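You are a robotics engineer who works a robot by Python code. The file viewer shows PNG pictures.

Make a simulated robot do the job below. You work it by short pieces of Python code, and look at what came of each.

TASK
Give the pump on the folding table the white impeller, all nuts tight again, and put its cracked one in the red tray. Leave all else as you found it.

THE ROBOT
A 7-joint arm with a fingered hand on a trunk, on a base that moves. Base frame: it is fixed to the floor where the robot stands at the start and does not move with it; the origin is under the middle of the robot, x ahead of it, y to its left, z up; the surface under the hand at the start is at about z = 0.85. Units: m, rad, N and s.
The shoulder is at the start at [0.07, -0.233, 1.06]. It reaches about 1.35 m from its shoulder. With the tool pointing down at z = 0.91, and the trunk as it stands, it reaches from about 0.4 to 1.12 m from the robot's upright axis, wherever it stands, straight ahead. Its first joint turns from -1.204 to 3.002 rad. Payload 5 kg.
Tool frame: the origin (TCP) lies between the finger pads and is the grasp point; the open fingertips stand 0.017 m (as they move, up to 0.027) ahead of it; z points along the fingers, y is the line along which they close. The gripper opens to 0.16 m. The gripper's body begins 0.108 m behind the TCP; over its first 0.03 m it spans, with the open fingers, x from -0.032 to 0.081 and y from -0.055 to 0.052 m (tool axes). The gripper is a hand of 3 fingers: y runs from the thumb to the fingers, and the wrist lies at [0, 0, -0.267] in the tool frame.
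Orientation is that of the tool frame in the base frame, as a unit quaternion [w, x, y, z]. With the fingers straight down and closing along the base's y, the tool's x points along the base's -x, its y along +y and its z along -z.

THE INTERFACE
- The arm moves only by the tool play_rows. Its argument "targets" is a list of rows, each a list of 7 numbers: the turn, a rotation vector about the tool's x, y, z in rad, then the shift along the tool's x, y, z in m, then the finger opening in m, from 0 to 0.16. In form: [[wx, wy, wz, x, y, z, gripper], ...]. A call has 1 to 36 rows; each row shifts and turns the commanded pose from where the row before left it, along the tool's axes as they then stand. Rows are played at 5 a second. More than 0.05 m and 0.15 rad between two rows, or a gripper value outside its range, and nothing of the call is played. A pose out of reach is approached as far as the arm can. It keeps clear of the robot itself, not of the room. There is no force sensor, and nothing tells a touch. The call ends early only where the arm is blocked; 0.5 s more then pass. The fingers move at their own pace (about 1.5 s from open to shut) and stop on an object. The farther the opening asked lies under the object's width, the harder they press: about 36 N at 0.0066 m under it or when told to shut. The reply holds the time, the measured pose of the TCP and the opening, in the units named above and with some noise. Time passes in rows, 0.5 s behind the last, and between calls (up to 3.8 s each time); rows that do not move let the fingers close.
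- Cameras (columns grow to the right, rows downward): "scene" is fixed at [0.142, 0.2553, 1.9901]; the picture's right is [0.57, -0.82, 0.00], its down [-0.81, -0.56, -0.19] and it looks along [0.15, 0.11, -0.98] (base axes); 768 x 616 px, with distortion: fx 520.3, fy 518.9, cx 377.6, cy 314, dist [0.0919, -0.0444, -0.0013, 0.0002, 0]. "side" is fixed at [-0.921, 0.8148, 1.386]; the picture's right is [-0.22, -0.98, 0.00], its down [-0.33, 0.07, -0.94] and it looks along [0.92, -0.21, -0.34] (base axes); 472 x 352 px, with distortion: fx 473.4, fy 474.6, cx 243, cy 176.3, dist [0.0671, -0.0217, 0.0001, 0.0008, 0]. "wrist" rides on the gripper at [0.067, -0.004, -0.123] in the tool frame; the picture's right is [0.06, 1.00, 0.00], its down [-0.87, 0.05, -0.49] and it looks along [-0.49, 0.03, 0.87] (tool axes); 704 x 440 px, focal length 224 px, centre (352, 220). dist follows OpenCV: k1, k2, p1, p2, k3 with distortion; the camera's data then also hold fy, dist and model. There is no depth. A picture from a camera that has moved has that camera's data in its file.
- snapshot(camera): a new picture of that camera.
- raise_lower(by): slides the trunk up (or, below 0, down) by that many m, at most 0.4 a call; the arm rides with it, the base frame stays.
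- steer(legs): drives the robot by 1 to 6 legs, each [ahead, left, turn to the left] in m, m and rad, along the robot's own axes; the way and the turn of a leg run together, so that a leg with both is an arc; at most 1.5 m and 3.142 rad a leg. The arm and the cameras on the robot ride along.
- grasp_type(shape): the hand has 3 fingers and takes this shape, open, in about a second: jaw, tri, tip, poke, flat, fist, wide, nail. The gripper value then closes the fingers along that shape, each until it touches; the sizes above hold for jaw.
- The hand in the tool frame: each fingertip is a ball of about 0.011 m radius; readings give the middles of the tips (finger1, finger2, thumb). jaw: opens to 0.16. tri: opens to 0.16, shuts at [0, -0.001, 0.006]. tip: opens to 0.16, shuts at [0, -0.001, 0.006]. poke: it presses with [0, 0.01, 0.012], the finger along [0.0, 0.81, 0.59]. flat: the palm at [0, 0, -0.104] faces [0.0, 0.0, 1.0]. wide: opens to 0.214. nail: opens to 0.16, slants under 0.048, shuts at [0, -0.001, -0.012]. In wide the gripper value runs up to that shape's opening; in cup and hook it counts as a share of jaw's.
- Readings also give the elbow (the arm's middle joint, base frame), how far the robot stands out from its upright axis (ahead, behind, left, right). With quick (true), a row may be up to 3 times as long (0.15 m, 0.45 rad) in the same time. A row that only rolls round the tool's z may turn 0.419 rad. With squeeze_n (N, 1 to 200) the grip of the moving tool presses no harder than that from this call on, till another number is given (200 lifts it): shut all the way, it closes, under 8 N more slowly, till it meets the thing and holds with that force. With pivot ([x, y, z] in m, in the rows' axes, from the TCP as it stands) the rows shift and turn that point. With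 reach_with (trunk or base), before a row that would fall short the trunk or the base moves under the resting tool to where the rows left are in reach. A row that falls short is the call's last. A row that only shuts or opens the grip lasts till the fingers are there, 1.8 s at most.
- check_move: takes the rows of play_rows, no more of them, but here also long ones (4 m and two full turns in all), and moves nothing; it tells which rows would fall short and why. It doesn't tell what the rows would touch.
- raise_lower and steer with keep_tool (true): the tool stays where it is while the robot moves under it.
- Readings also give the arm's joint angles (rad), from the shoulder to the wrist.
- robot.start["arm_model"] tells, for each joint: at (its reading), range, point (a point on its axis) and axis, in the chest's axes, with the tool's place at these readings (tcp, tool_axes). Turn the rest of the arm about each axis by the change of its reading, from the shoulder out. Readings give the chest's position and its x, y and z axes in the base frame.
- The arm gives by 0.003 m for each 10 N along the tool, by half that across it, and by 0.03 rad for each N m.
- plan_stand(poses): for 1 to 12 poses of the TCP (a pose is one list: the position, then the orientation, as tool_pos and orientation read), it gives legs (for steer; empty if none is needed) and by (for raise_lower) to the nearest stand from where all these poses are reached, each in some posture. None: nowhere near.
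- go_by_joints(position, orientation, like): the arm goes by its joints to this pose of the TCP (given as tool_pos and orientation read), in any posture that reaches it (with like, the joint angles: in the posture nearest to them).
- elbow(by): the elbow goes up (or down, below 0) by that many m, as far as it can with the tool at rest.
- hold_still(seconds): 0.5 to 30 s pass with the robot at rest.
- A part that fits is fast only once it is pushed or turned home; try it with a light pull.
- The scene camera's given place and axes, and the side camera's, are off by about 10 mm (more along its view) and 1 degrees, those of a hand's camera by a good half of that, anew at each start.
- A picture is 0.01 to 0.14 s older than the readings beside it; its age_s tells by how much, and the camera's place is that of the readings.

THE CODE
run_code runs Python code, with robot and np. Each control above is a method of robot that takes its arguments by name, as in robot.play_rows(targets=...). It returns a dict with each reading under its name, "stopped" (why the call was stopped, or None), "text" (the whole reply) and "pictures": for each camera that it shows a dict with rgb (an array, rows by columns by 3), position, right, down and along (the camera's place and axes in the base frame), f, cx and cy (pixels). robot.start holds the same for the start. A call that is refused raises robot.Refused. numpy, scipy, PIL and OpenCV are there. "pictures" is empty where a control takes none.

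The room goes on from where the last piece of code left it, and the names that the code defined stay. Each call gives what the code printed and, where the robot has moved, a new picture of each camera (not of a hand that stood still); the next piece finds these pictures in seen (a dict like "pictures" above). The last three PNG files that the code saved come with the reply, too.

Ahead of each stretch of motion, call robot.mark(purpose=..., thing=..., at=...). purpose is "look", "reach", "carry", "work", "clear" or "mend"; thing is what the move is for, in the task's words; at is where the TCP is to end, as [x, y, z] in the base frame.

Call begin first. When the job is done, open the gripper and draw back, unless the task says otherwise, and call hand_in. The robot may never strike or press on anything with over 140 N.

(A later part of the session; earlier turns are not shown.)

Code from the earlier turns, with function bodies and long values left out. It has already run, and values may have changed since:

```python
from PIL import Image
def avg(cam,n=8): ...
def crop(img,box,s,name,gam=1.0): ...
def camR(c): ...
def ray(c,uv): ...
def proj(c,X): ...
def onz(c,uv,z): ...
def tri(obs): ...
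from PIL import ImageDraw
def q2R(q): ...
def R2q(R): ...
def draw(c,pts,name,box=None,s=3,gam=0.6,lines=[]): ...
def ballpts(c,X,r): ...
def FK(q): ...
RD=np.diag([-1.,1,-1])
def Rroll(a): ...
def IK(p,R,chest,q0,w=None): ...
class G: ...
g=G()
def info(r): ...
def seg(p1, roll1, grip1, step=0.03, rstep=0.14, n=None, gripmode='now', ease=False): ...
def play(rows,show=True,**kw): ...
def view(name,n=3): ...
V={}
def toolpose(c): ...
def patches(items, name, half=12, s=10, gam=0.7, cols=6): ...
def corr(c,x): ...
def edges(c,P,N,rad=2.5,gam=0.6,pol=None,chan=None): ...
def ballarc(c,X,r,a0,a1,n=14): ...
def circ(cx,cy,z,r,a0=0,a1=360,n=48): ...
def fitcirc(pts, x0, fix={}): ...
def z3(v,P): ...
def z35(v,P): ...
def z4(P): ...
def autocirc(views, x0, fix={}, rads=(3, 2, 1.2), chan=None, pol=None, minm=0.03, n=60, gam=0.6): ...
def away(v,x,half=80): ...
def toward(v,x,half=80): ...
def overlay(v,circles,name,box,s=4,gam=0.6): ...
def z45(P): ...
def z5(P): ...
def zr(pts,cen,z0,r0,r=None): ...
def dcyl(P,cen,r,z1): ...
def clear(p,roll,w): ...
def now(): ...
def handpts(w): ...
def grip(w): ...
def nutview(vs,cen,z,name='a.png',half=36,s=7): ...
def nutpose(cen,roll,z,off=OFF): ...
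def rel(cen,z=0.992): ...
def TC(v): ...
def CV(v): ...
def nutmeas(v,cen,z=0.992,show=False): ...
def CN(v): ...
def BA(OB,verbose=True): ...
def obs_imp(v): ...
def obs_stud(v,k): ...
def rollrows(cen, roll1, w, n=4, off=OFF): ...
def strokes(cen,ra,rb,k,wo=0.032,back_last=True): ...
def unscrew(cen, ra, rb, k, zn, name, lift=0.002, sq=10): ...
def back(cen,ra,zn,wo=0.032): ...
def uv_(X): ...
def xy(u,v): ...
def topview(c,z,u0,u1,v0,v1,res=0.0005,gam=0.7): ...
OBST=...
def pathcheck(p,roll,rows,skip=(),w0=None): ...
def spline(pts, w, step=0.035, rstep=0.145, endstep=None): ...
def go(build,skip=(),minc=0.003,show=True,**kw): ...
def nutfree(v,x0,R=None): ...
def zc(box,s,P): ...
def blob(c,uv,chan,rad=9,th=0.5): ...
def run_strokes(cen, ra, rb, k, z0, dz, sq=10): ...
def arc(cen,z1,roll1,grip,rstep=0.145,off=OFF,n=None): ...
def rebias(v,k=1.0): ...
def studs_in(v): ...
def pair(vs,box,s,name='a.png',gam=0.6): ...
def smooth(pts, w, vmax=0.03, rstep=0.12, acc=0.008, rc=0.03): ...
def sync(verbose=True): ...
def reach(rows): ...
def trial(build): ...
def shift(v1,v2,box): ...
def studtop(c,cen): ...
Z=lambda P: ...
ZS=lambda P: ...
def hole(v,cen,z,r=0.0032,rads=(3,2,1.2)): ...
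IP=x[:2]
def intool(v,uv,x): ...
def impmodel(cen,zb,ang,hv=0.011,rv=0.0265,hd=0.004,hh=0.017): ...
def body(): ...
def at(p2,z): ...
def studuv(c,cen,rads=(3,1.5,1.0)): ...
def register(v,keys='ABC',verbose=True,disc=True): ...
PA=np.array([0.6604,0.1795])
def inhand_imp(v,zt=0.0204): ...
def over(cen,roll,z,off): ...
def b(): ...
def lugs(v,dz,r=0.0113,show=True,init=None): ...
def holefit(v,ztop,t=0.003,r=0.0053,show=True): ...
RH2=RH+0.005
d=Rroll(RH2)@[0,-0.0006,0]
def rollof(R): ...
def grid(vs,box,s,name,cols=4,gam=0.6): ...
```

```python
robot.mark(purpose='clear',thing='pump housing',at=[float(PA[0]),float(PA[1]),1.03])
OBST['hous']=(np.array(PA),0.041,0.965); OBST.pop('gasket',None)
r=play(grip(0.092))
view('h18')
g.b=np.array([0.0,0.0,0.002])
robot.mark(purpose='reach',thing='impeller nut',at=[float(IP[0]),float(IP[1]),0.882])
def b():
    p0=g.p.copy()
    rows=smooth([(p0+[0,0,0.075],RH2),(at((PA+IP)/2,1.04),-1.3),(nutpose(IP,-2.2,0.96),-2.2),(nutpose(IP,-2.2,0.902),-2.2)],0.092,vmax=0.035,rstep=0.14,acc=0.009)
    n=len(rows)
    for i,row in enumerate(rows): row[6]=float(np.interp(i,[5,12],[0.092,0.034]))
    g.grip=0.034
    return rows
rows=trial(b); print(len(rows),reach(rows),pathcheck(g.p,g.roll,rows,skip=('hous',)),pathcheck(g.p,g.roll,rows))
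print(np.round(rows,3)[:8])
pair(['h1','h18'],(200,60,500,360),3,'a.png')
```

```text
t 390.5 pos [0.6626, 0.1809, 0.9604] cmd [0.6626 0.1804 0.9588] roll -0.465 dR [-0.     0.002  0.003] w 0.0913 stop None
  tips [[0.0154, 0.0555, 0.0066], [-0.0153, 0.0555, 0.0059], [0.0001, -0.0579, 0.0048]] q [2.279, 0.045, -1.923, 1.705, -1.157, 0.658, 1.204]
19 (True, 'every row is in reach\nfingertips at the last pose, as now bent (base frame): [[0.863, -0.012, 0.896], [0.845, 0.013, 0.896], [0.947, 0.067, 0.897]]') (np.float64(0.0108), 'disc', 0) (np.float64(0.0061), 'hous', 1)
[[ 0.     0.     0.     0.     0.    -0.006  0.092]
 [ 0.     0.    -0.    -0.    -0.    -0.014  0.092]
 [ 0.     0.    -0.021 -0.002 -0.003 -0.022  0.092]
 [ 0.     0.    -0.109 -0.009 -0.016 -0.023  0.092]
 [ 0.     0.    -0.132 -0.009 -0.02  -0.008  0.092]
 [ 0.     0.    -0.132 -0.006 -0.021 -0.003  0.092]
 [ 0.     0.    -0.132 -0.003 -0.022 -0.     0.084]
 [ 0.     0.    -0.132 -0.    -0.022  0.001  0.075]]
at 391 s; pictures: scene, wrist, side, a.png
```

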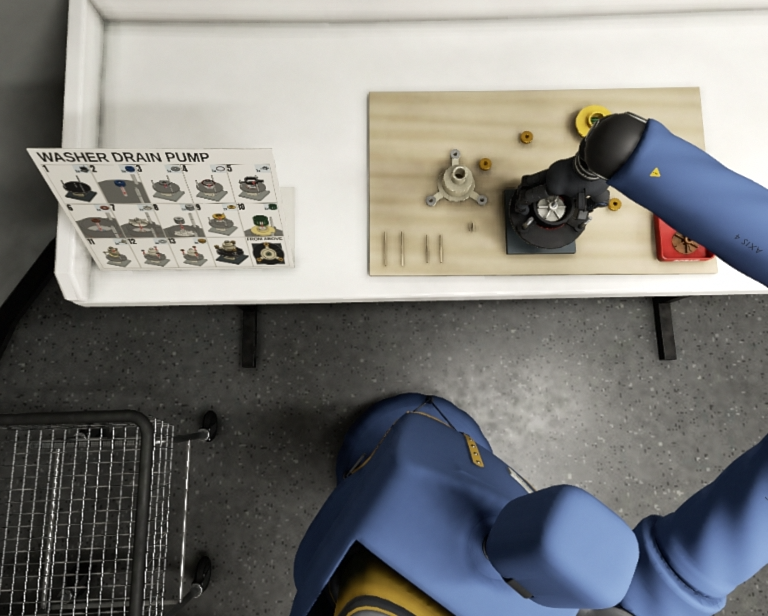

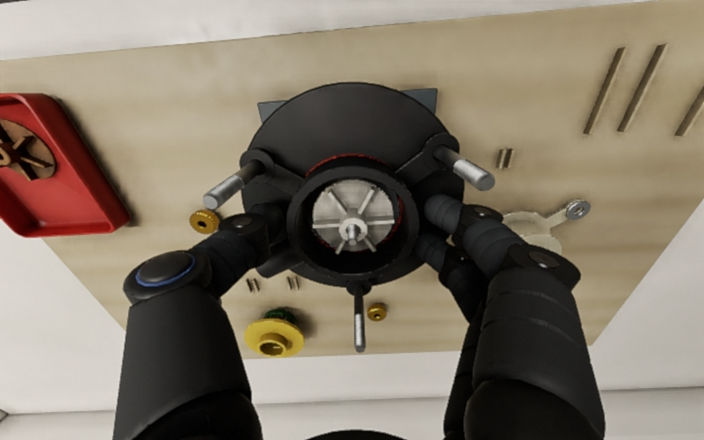

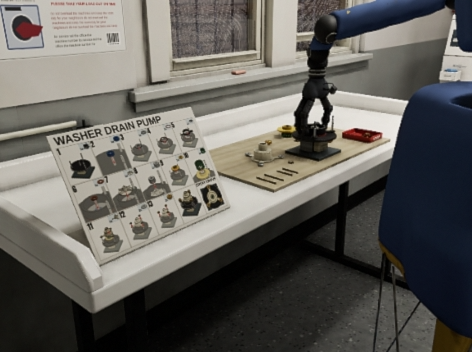

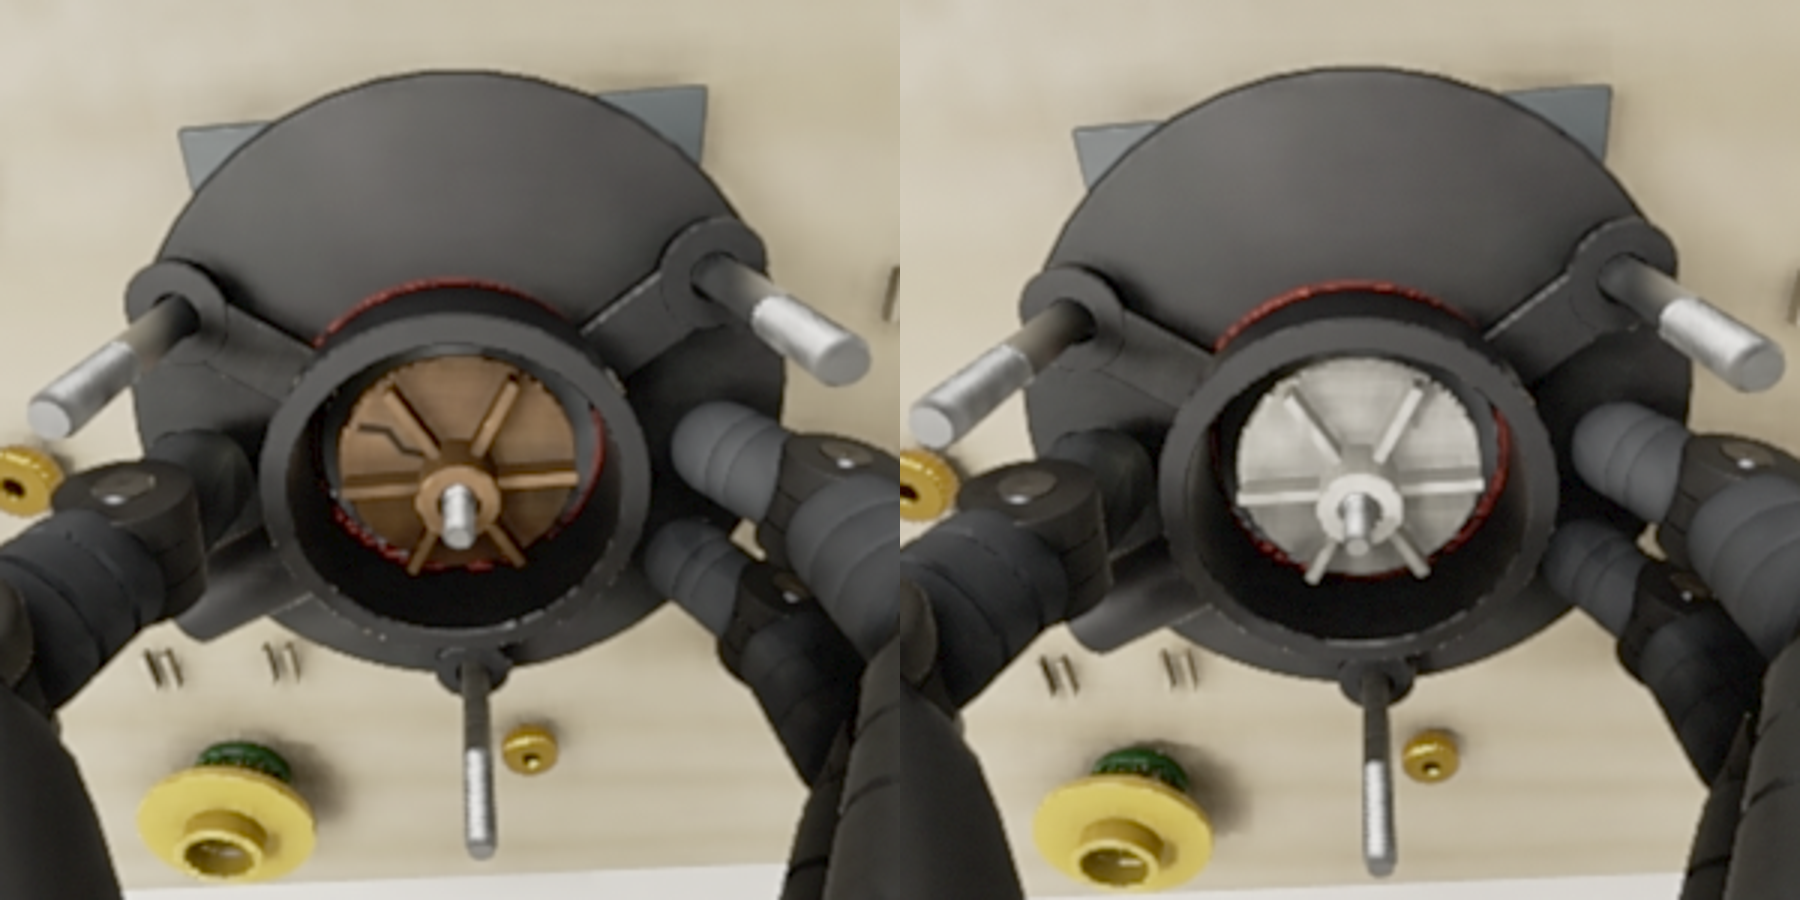

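```python
r=go(b)
view('j0'); rebias('j0')
x,e,n=autocirc([('j0',0,360)],[*IP,0.8767,0.0127],fix={2:0.8767},n=40,rads=(4,2,1.2)); print(x,e,n)
hole('j0',x[:2],0.8767); hole('i13',IP,0.8767); hole('i12',IP,0.8767)
grid(['i11','i13','j0'],(270,150,440,310),3.5,'a.png',cols=3)
```

```text
rows 19 clearance (np.float64(0.0061), 'hous', 1)
t 394.7 pos [0.9016, 0.0343, 0.9034] cmd [0.9    0.0341 0.9   ] roll -2.2 dR [-0.003 -0.005 -0.004] w 0.0328 stop None
  tips [[0.0157, 0.0272, 0.0075], [-0.0147, 0.0279, 0.0067], [0.0002, -0.0287, 0.0049]] q [2.171, 0.052, -2.274, 1.286, -1.1, 0.747, -0.998]
bias mm [1.8 0.3 2.8] tilt [-0.0017 -0.0046 -0.0036]
[0.9    0.0334 0.8767 0.0121] 0.32 36
j0 hole [0.8993 0.034  0.8767 0.0035] 0.26 in tool [-1.2  2.3 26.1]
i13 hole [0.8984 0.0329 0.8767 0.0035] 0.33 in tool [-0.2  2.   4.6]
i12 hole [0.8987 0.0326 0.8767 0.0033] 0.24 in tool [0.4 2.  4.9]
at 395 s; pictures: scene, wrist, side, a.png
```

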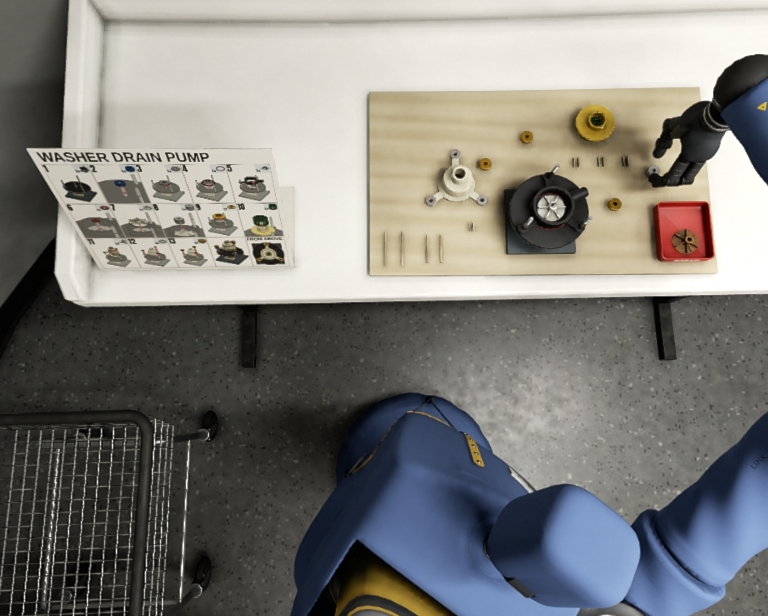

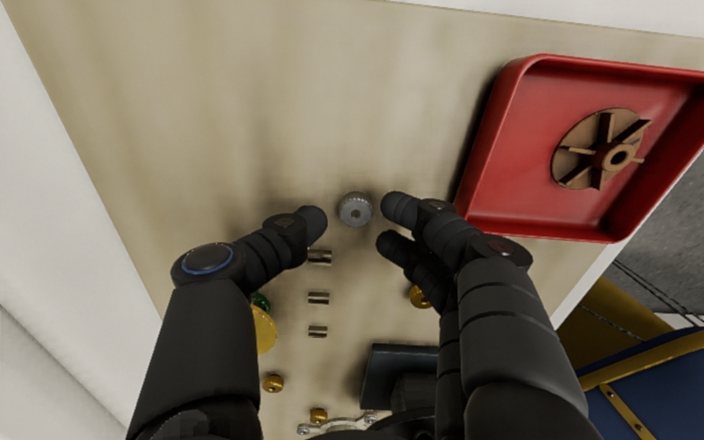

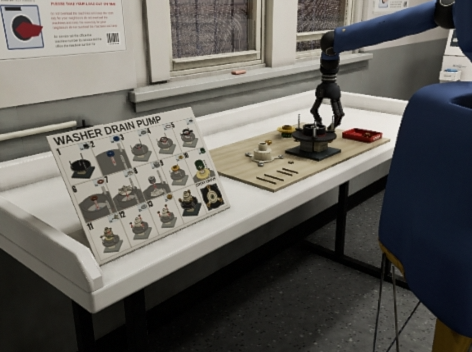

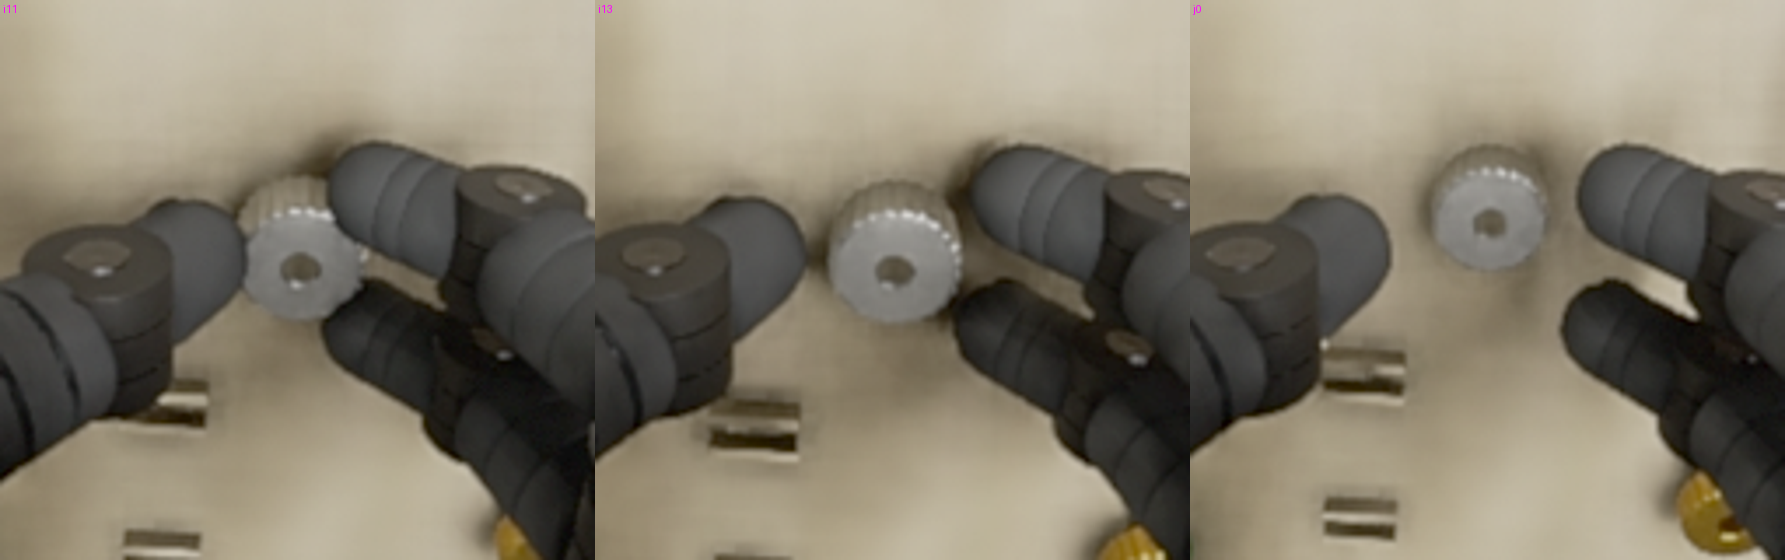

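```python
IP2=np.array([0.8992,0.0337])
tgt=nutpose(IP2,-2.2,0.8812)
r=play(seg(g.p+(tgt-g.p)*0.55,-2.2,0.034,n=1)+seg(g.p+(tgt-g.p)*0.7,-2.2,0.034,n=1)+seg(tgt,-2.2,0.034,n=1))
view('j1'); hole('j1',IP2,0.8767)
grid(['i13','j1'],(270,150,440,310),3.5,'a.png',cols=2)
```

```text
t 395.6 pos [0.8987, 0.0339, 0.8821] cmd [0.8991 0.0346 0.8784] roll -2.2 dR [ 0.001  0.002 -0.001] w 0.0328 stop None
  tips [[0.0157, 0.0272, 0.0075], [-0.0147, 0.0279, 0.0067], [0.0002, -0.0287, 0.0049]] q [2.149, 0.061, -2.269, 1.302, -1.086, 0.716, -0.984]
j1 hole [0.8985 0.0329 0.8767 0.0033] 0.27 in tool [-0.4  1.1  4.5]
at 396 s; pictures: scene, wrist, side, a.png
```

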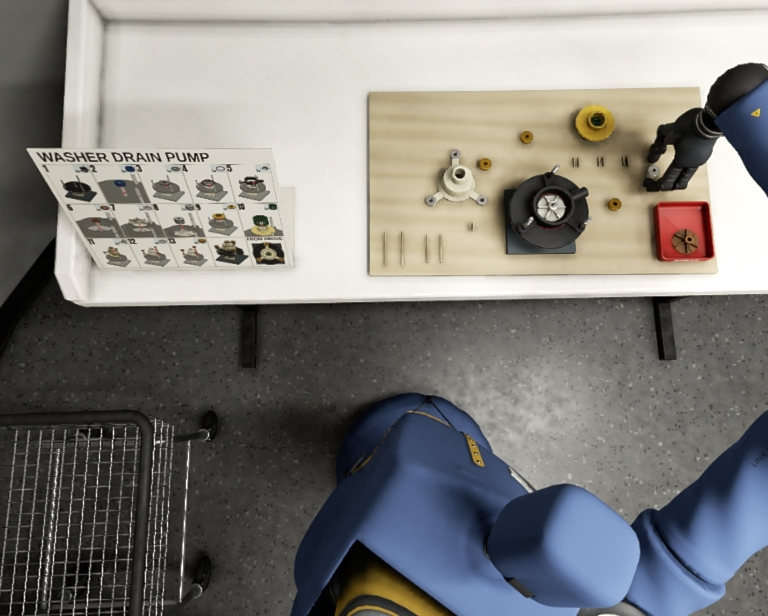

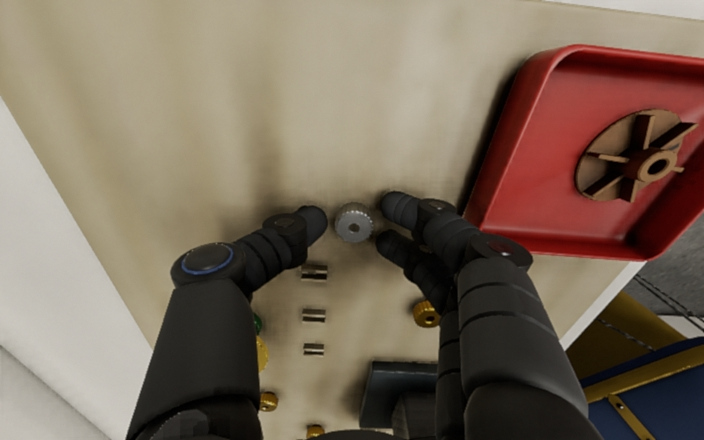

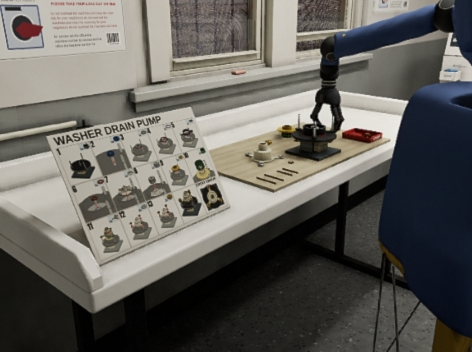

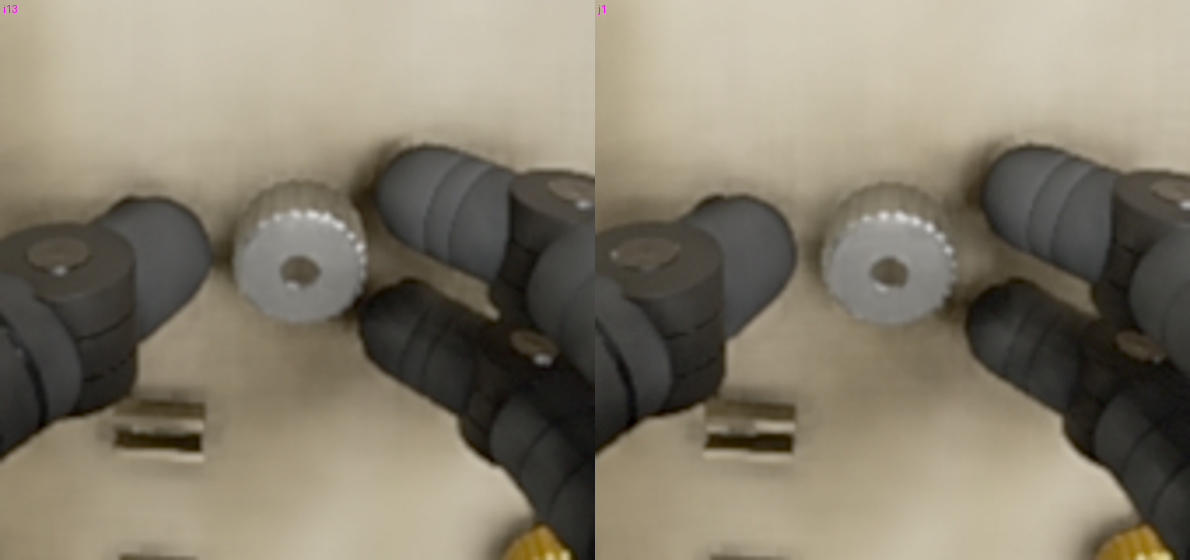

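```python
robot.mark(purpose='carry',thing='impeller nut',at=[float(PA[0]),float(PA[1]),0.987])
r=play(grip(0.0),squeeze_n=10)
view('j2'); hole('j2',IP2,0.8767)
OBST.pop('inut',None)
g.b=np.array([0.0,0.0,0.0025])
RI=-2.6
def b():
    p0=g.p.copy()
    return smooth([(p0+[0,0,0.08],-2.2),(at(PA+(IP-PA)*0.55,1.042),-2.4),(nutpose(PA,RI,1.042),RI),(nutpose(PA,RI,1.009),RI)],0.0,vmax=0.032,rstep=0.14,acc=0.007)
rows=trial(b); ok,t=reach(rows); print(len(rows),ok,t,pathcheck(g.p,g.roll,rows))
if ok and r['gripper_width']>0.012:
    r=go(b)
    view('j3'); rebias('j3'); register('j3')
    grid(['j2','i10','j3'],(270,150,440,310),3.5,'a.png',cols=3)
```

```text
t 396.7 pos [0.8996, 0.035, 0.8805] cmd [0.8991 0.0346 0.8784] roll -2.2 dR [ 0.002 -0.001 -0.001] w 0.015 stop None
  tips [[0.0144, 0.0171, 0.0065], [-0.0152, 0.0188, 0.0069], [0.0002, -0.0185, 0.005]] q [2.149, 0.061, -2.267, 1.302, -1.086, 0.716, -0.983]
j2 hole [0.8975 0.0329 0.8767 0.0034] 0.35 in tool [0.1 3.  3.8]
17 True every row is in reach
fingertips at the last pose, as now bent (base frame): [[0.665, 0.159, 1.003], [0.639, 0.173, 1.003], [0.671, 0.197, 1.004]] (np.float64(0.0156), 'C', 16)
rows 17 clearance (np.float64(0.0156), 'C', 16)
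t 400.5 pos [0.6617, 0.182, 1.0081] cmd [0.6614 0.1812 1.0065] roll -2.6 dR [ 0.002  0.006 -0.007] w 0.0149 stop None
  tips [[0.0144, 0.0171, 0.0065], [-0.0152, 0.0188, 0.0069], [-0.0005, -0.0178, 0.0036]] q [2.377, 0.03, -1.965, 1.674, -1.115, 0.766, -0.934]
bias mm [0.1 0.4 2.1] tilt [-0.0001  0.0061 -0.0074]
j3 shift [-1.36 -0.03  0.7 ] ['A', 'C'] 70 res [-0.2  0.5 -0.  -0.7  3.4  0.3]
at 401 s; pictures: scene, wrist, side, a.png
```

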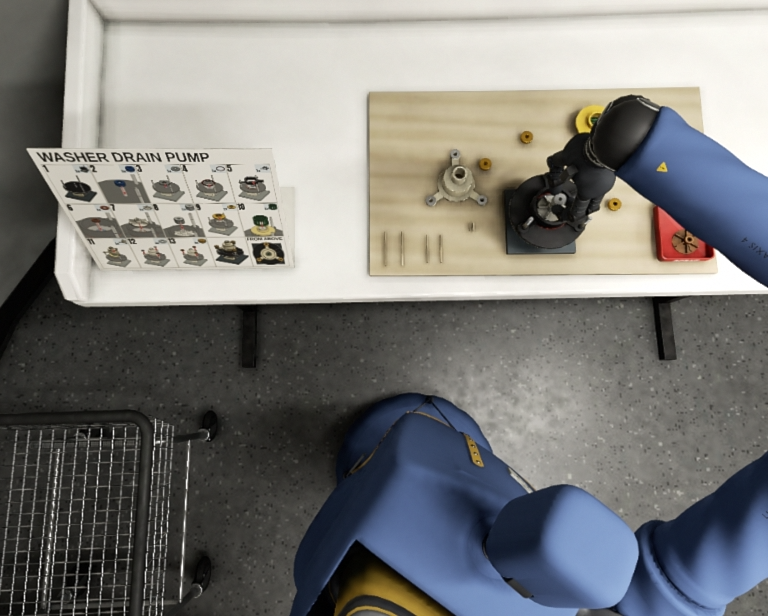

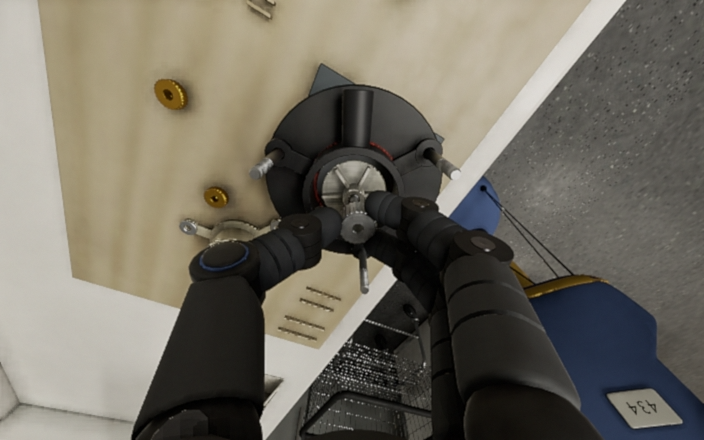

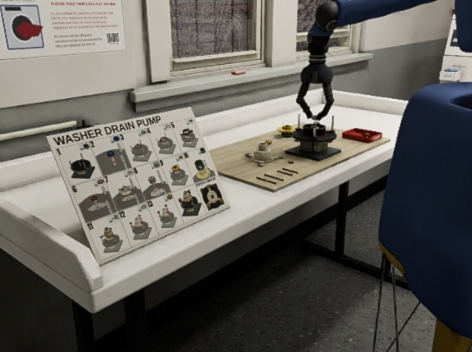

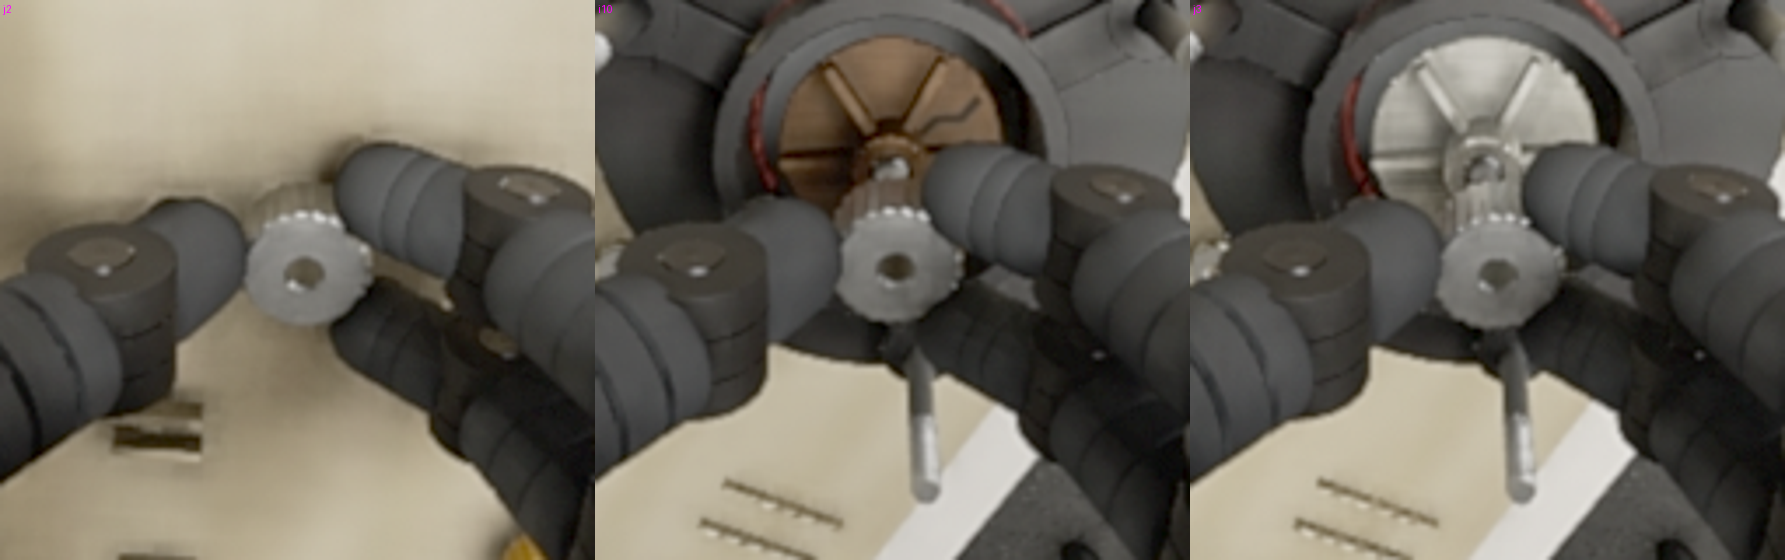

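```python
view('j3b',8); register('j3b')
grid(['j2','i10','j3b'],(325,180,390,255),9,'a.png',cols=3,gam=0.8)
for v in ['i9','i10','j3','j3b']:
    register(v); p,R=TC(v); zz=p[2]+V[v]['shift'][2]-0.0042
    x,d=hole(v,onz(CV(v),(357,227),zz)[:2],zz); print('   rel PA mm',((x[:2]-PA)*1000).round(1))
```

```text
j3b shift [-1.73 -0.12  1.5 ] ['A', 'C'] 70 res [-0.3 -3.2  0.1  3.3  1.3  0.5]
i9 shift [-0.51 -0.24  0.13] ['A', 'C'] 70 res [-0.  -2.5 -0.1  0.8  2.8  0.1]
i9 hole [0.661  0.1788 0.9882 0.0028] 0.23 in tool [0.9 2.6 4.1]
   rel PA mm [ 0.6 -0.7]
i10 shift [-1.16 -0.11 -0.36] ['A', 'B', 'C'] 69 res [-0.5  0.3  0.7 -1.  -0.3  0.1  1.9  0.7]
i10 hole [0.6596 0.1793 1.0055 0.0031] 0.25 in tool [0.  3.  4.6]
   rel PA mm [-0.8 -0.2]
j3 shift [-1.36 -0.03  0.7 ] ['A', 'C'] 70 res [-0.2  0.5 -0.  -0.7  3.4  0.3]
j3 hole [0.6581 0.1787 1.0051 0.0033] 0.22 in tool [-1.4  4.2  3.5]
   rel PA mm [-2.3 -0.8]
j3b shift [-1.73 -0.12  1.5 ] ['A', 'C'] 70 res [-0.3 -3.2  0.1  3.3  1.3  0.5]
j3b hole [0.6578 0.1786 1.0059 0.0033] 0.2 in tool [-1.7  4.5  2.7]
   rel PA mm [-2.6 -0.9]
at 401 s; pictures: a.png
```

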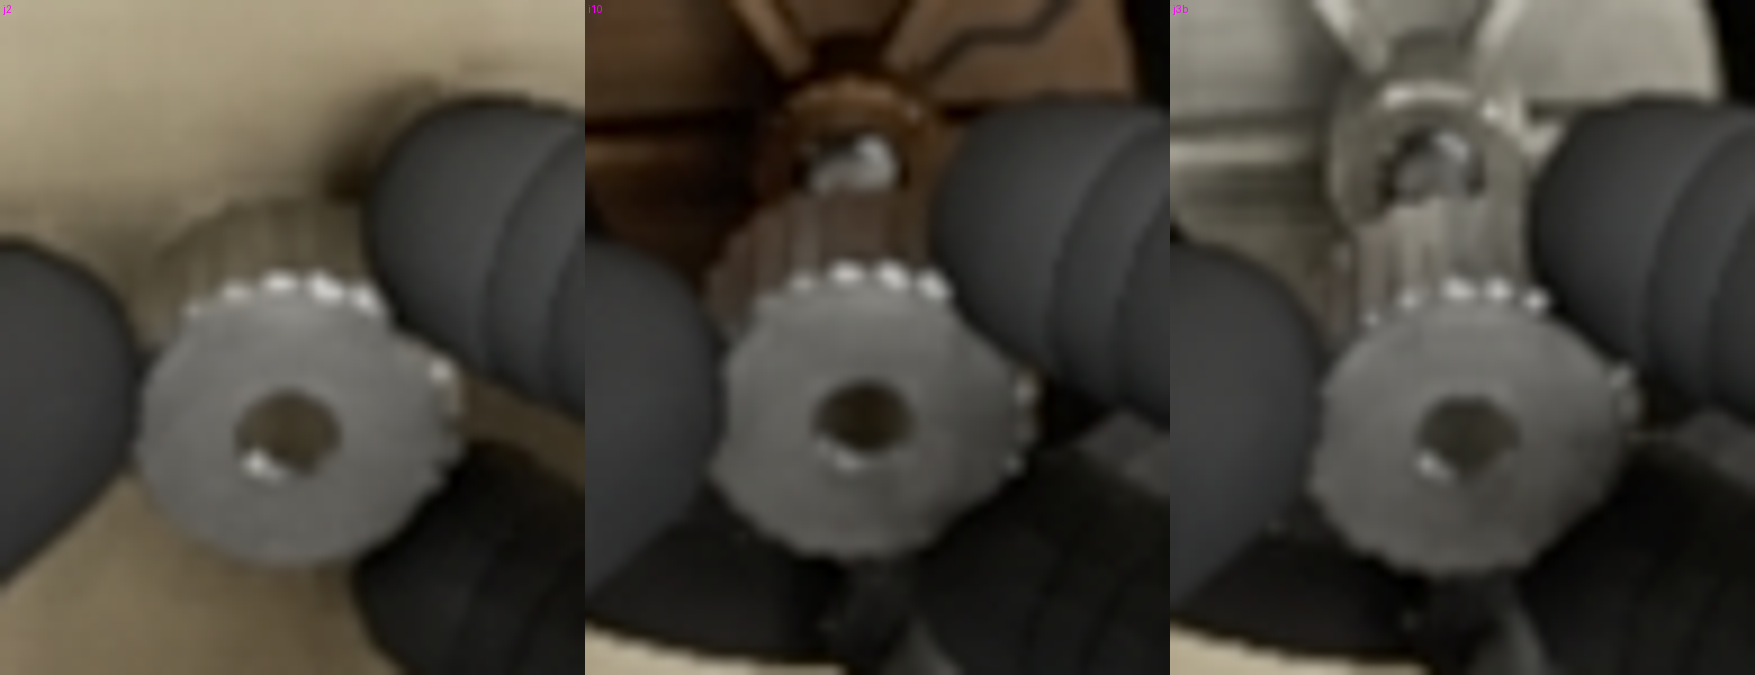

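```python
# impeller disc geometry from a clear view
register('h18'); register('h1')
for v in ['h18','h1']:
    c=CV(v)
    x,e,n=autocirc([(c,0,360)],[*PA,0.9632,0.0085],fix={2:0.9632},n=40,rads=(2,1.2)); print(v,'hub',x,e,n)
    x,e,n=autocirc([(c,120,300)],[*PA,0.947,0.0295],fix={2:0.947},n=80,pol=-1,rads=(4,2,1.2)); print(v,'disc',x,e,n)
for v in ['i9','i10','j3','j3b']:
    c=CV(v); a=np.degrees(np.arctan2(c['position'][1]-PA[1],c['position'][0]-PA[0]))
    x,e,n=autocirc([(c,a-95,a+75)],[*PA,0.947,0.0295],fix={2:0.947},n=80,pol=-1,rads=(4,2,1.2)); print(v,'disc',x,e,n,((x[:2]-PA)*1000).round(1))
c=CV('j3b')
overlay('j3b',[[*PA,0.9632,0.0085],[*PA,0.9632,0.003],[*PA,0.978,0.003],[*PA,0.947,0.0295]],'a.png',(310,150,400,255),10,0.8)
overlay('h18',[[*PA,0.9632,0.0085],[*PA,0.9632,0.003],[*PA,0.978,0.003],[*PA,0.947,0.0295]],'b.png',(300,170,400,265),10,0.8)
```

```text
h18 shift [-0.18  0.24  0.45] ['B', 'C'] 77 res [ 0.2  0.7 -0.1 -0.6  0.1  0.1]
h1 shift [-0.05  0.31  1.67] ['B', 'C'] 72 res [ 0.4  1.1 -0.  -0.5  0.2  2.7]
h18 hub [0.6603 0.1802 0.9632 0.009 ] 0.17 36
h18 disc [0.6607 0.1801 0.947  0.0283] 0.16 40
h1 hub [0.6606 0.1797 0.9632 0.0091] 0.25 36
h1 disc [0.6612 0.1797 0.947  0.0279] 0.21 38
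i9 disc [0.6591 0.1794 0.947  0.0282] 0.23 30 [-1.3 -0.1]
i10 disc [0.6594 0.1797 0.947  0.0278] 0.28 35 [-1.   0.2]
j3 disc [0.6595 0.1801 0.947  0.0286] 0.28 37 [-0.9  0.6]
j3b disc [0.6588 0.1802 0.947  0.0288] 0.24 36 [-1.6  0.7]
at 401 s; pictures: a.png, b.png
```

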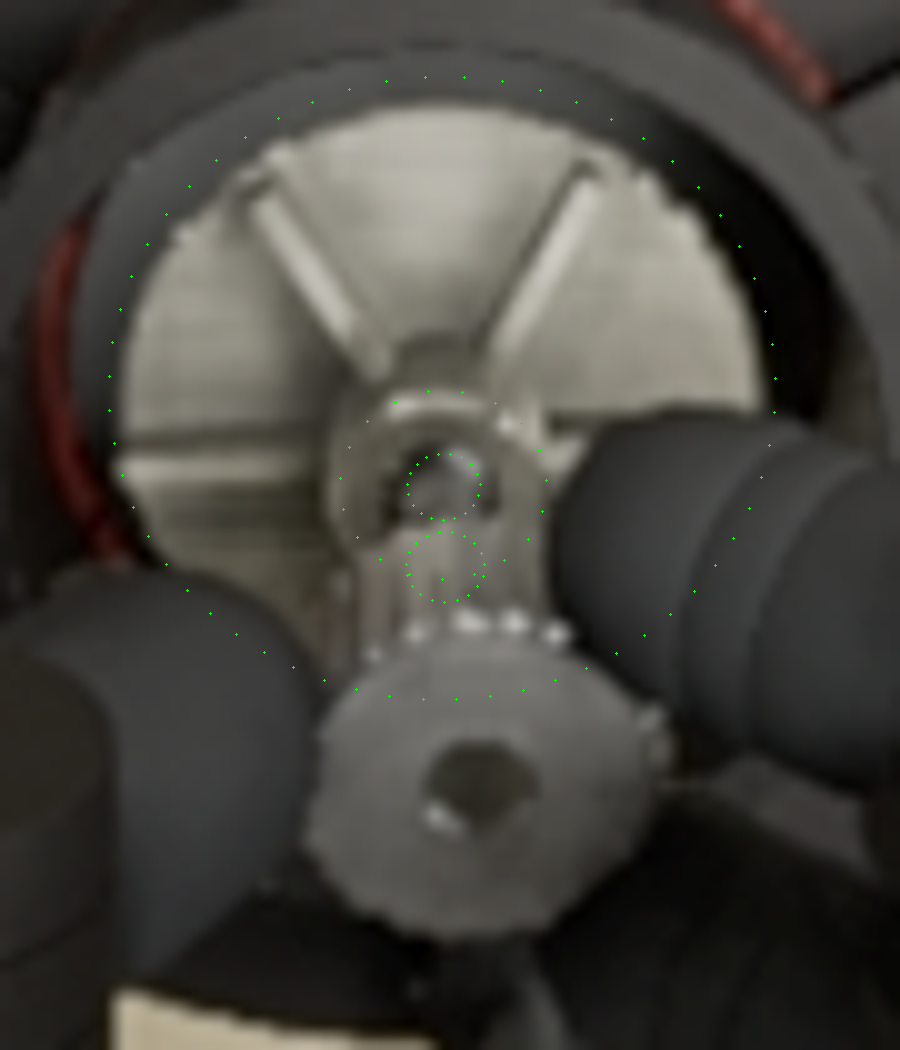

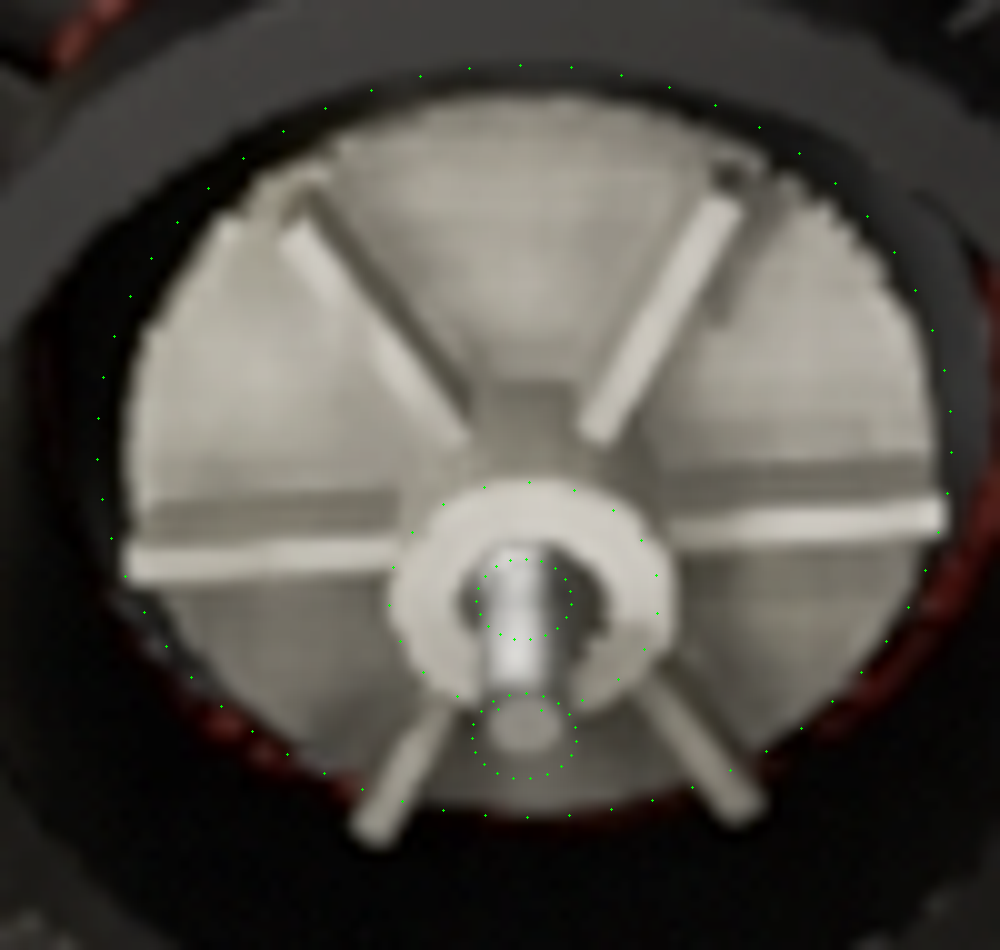

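```python
d=Rroll(RI)@[0.0015,-0.0016,0]
r=play(seg(g.p+d+[0,0,-0.0075],RI,0.0,n=2))
view('j4',6); register('j4')
def relnut(v,dz=0.0040,cen=PA,uv=(358,228),r=0.0032):
    p,R=TC(v); zz=p[2]+V[v].get('shift',np.zeros(3))[2]-dz
    x,e,n=autocirc([(v,0,360)],[*onz(CV(v),uv,zz)[:2],zz,r],pol=1,n=24,fix={2:zz})
    d=R.T@np.r_[x[:2]-cen,0]; print(v,'hole',x.round(4),e,'off target in tool mm',(d[:2]*1000).round(2)); return d
relnut('j4')
c=CV('j4'); a=np.degrees(np.arctan2(c['position'][1]-PA[1],c['position'][0]-PA[0]))
x,e,n=autocirc([(c,a-95,a+75)],[*PA,0.947,0.0285],fix={2:0.947},n=80,pol=-1,rads=(4,2,1.2)); print('disc',x,e,n,(g.R.T@np.r_[x[:2]-PA,0]*1000).round(1))
overlay('j4',[[*PA,0.9632,0.009],[*PA,0.9632,0.003],[*PA,0.978,0.003],[*PA,TC('j4')[0][2]-0.004,0.0033],[*PA,TC('j4')[0][2]-0.0205,0.0127],[*PA,0.947,0.0282]],'a.png',(310,150,400,255),10,0.8)
```

```text
t 401.3 pos [0.6632, 0.1829, 1.002] cmd [0.6635 0.1818 0.999 ] roll -2.6 dR [ 0.002  0.006 -0.007] w 0.0149 stop None
  tips [[0.0144, 0.0171, 0.0065], [-0.0152, 0.0188, 0.0069], [-0.0005, -0.0178, 0.0036]] q [2.368, 0.028, -1.969, 1.672, -1.112, 0.757, -0.934]
j4 shift [-1.16 -0.18  0.59] ['A', 'C'] 70 res [-0.1 -1.7  0.1  1.3  0.8 -0. ]
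j4 hole [0.6608 0.1796 0.9988 0.0033] 0.26 off target in tool mm [ 0.3  -0.25]
disc [0.6589 0.1799 0.947  0.0284] 0.25 34 [-1.5  0.4  0. ]
at 401 s; pictures: scene, wrist, side, a.png
```

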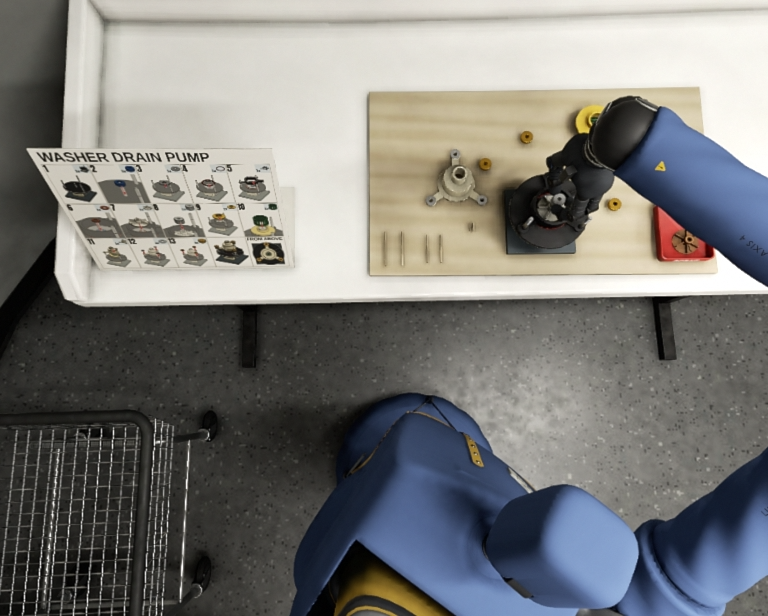

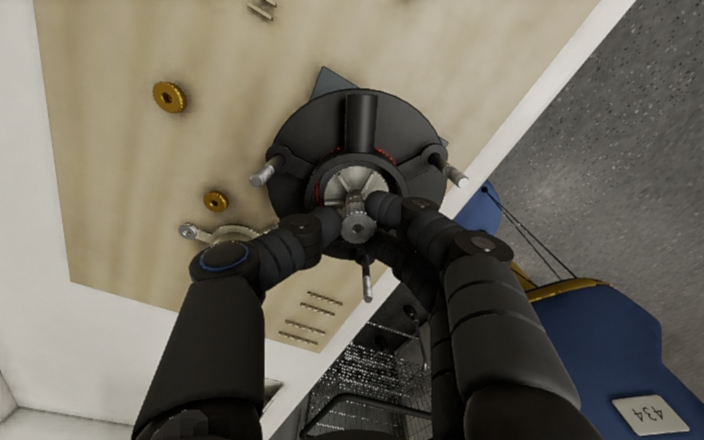

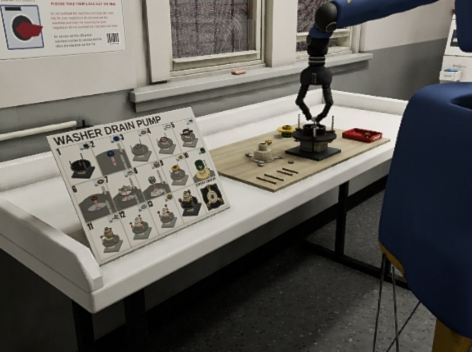

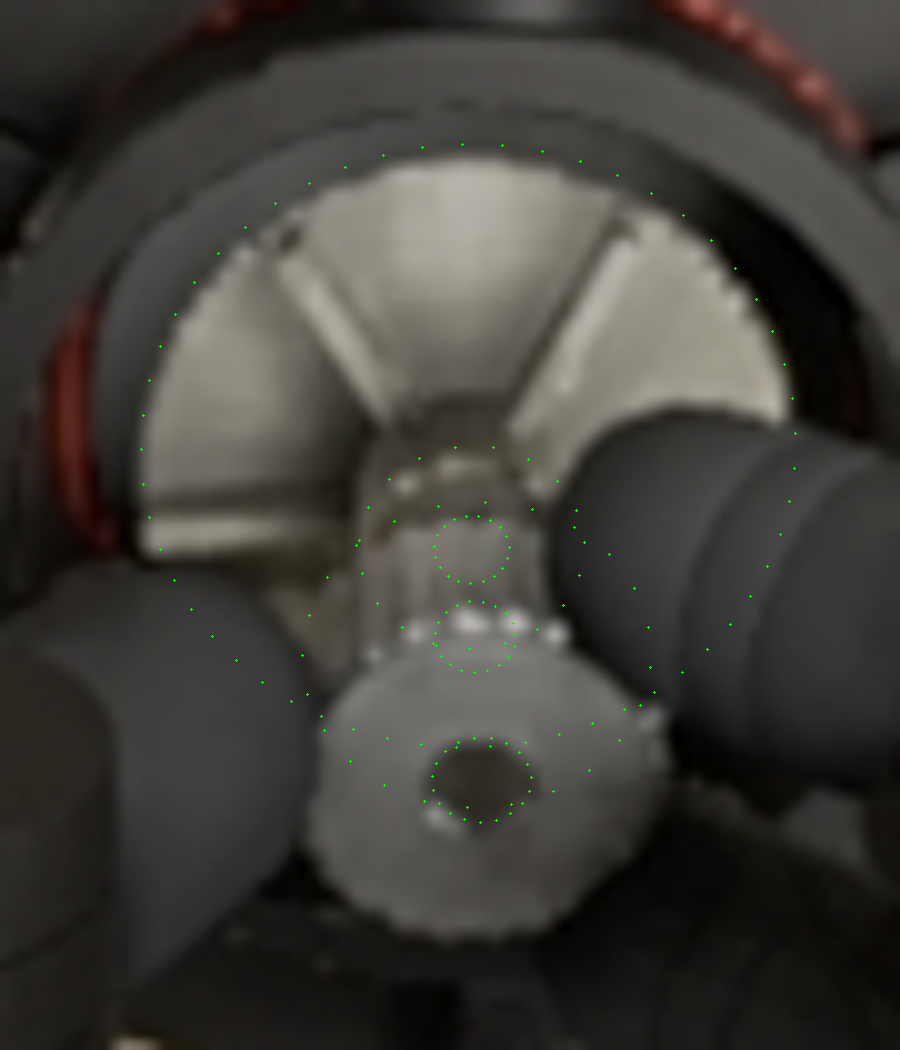

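```python
d=Rroll(RI)@[-0.0003,0.0005,0]
r=play(seg(g.p+d+[0,0,-0.002],RI,0.0,n=1)+seg(g.p+[0,0,-0.006],RI,0.0,n=3))
view('j5',6); register('j5'); relnut('j5')
grid(['j4','j5','i9'],(325,180,390,255),9,'a.png',cols=3,gam=0.8)
```

```text
t 402.3 pos [0.6641, 0.1824, 0.9936] cmd [0.663  0.1815 0.991 ] roll -2.6 dR [ 0.002  0.006 -0.007] w 0.0149 stop None
  tips [[0.0144, 0.0171, 0.0065], [-0.0152, 0.0188, 0.0069], [-0.0005, -0.0178, 0.0036]] q [2.365, 0.024, -1.979, 1.681, -1.094, 0.749, -0.922]
j5 shift [-1.51  0.34  0.02] ['A', 'C'] 70 res [-0.2 -0.9 -0.4  0.9  2.6  1.7]
j5 hole [0.6608 0.18   0.9897 0.003 ] 0.22 off target in tool mm [ 0.07 -0.67]
at 402 s; pictures: scene, wrist, side, a.png
```

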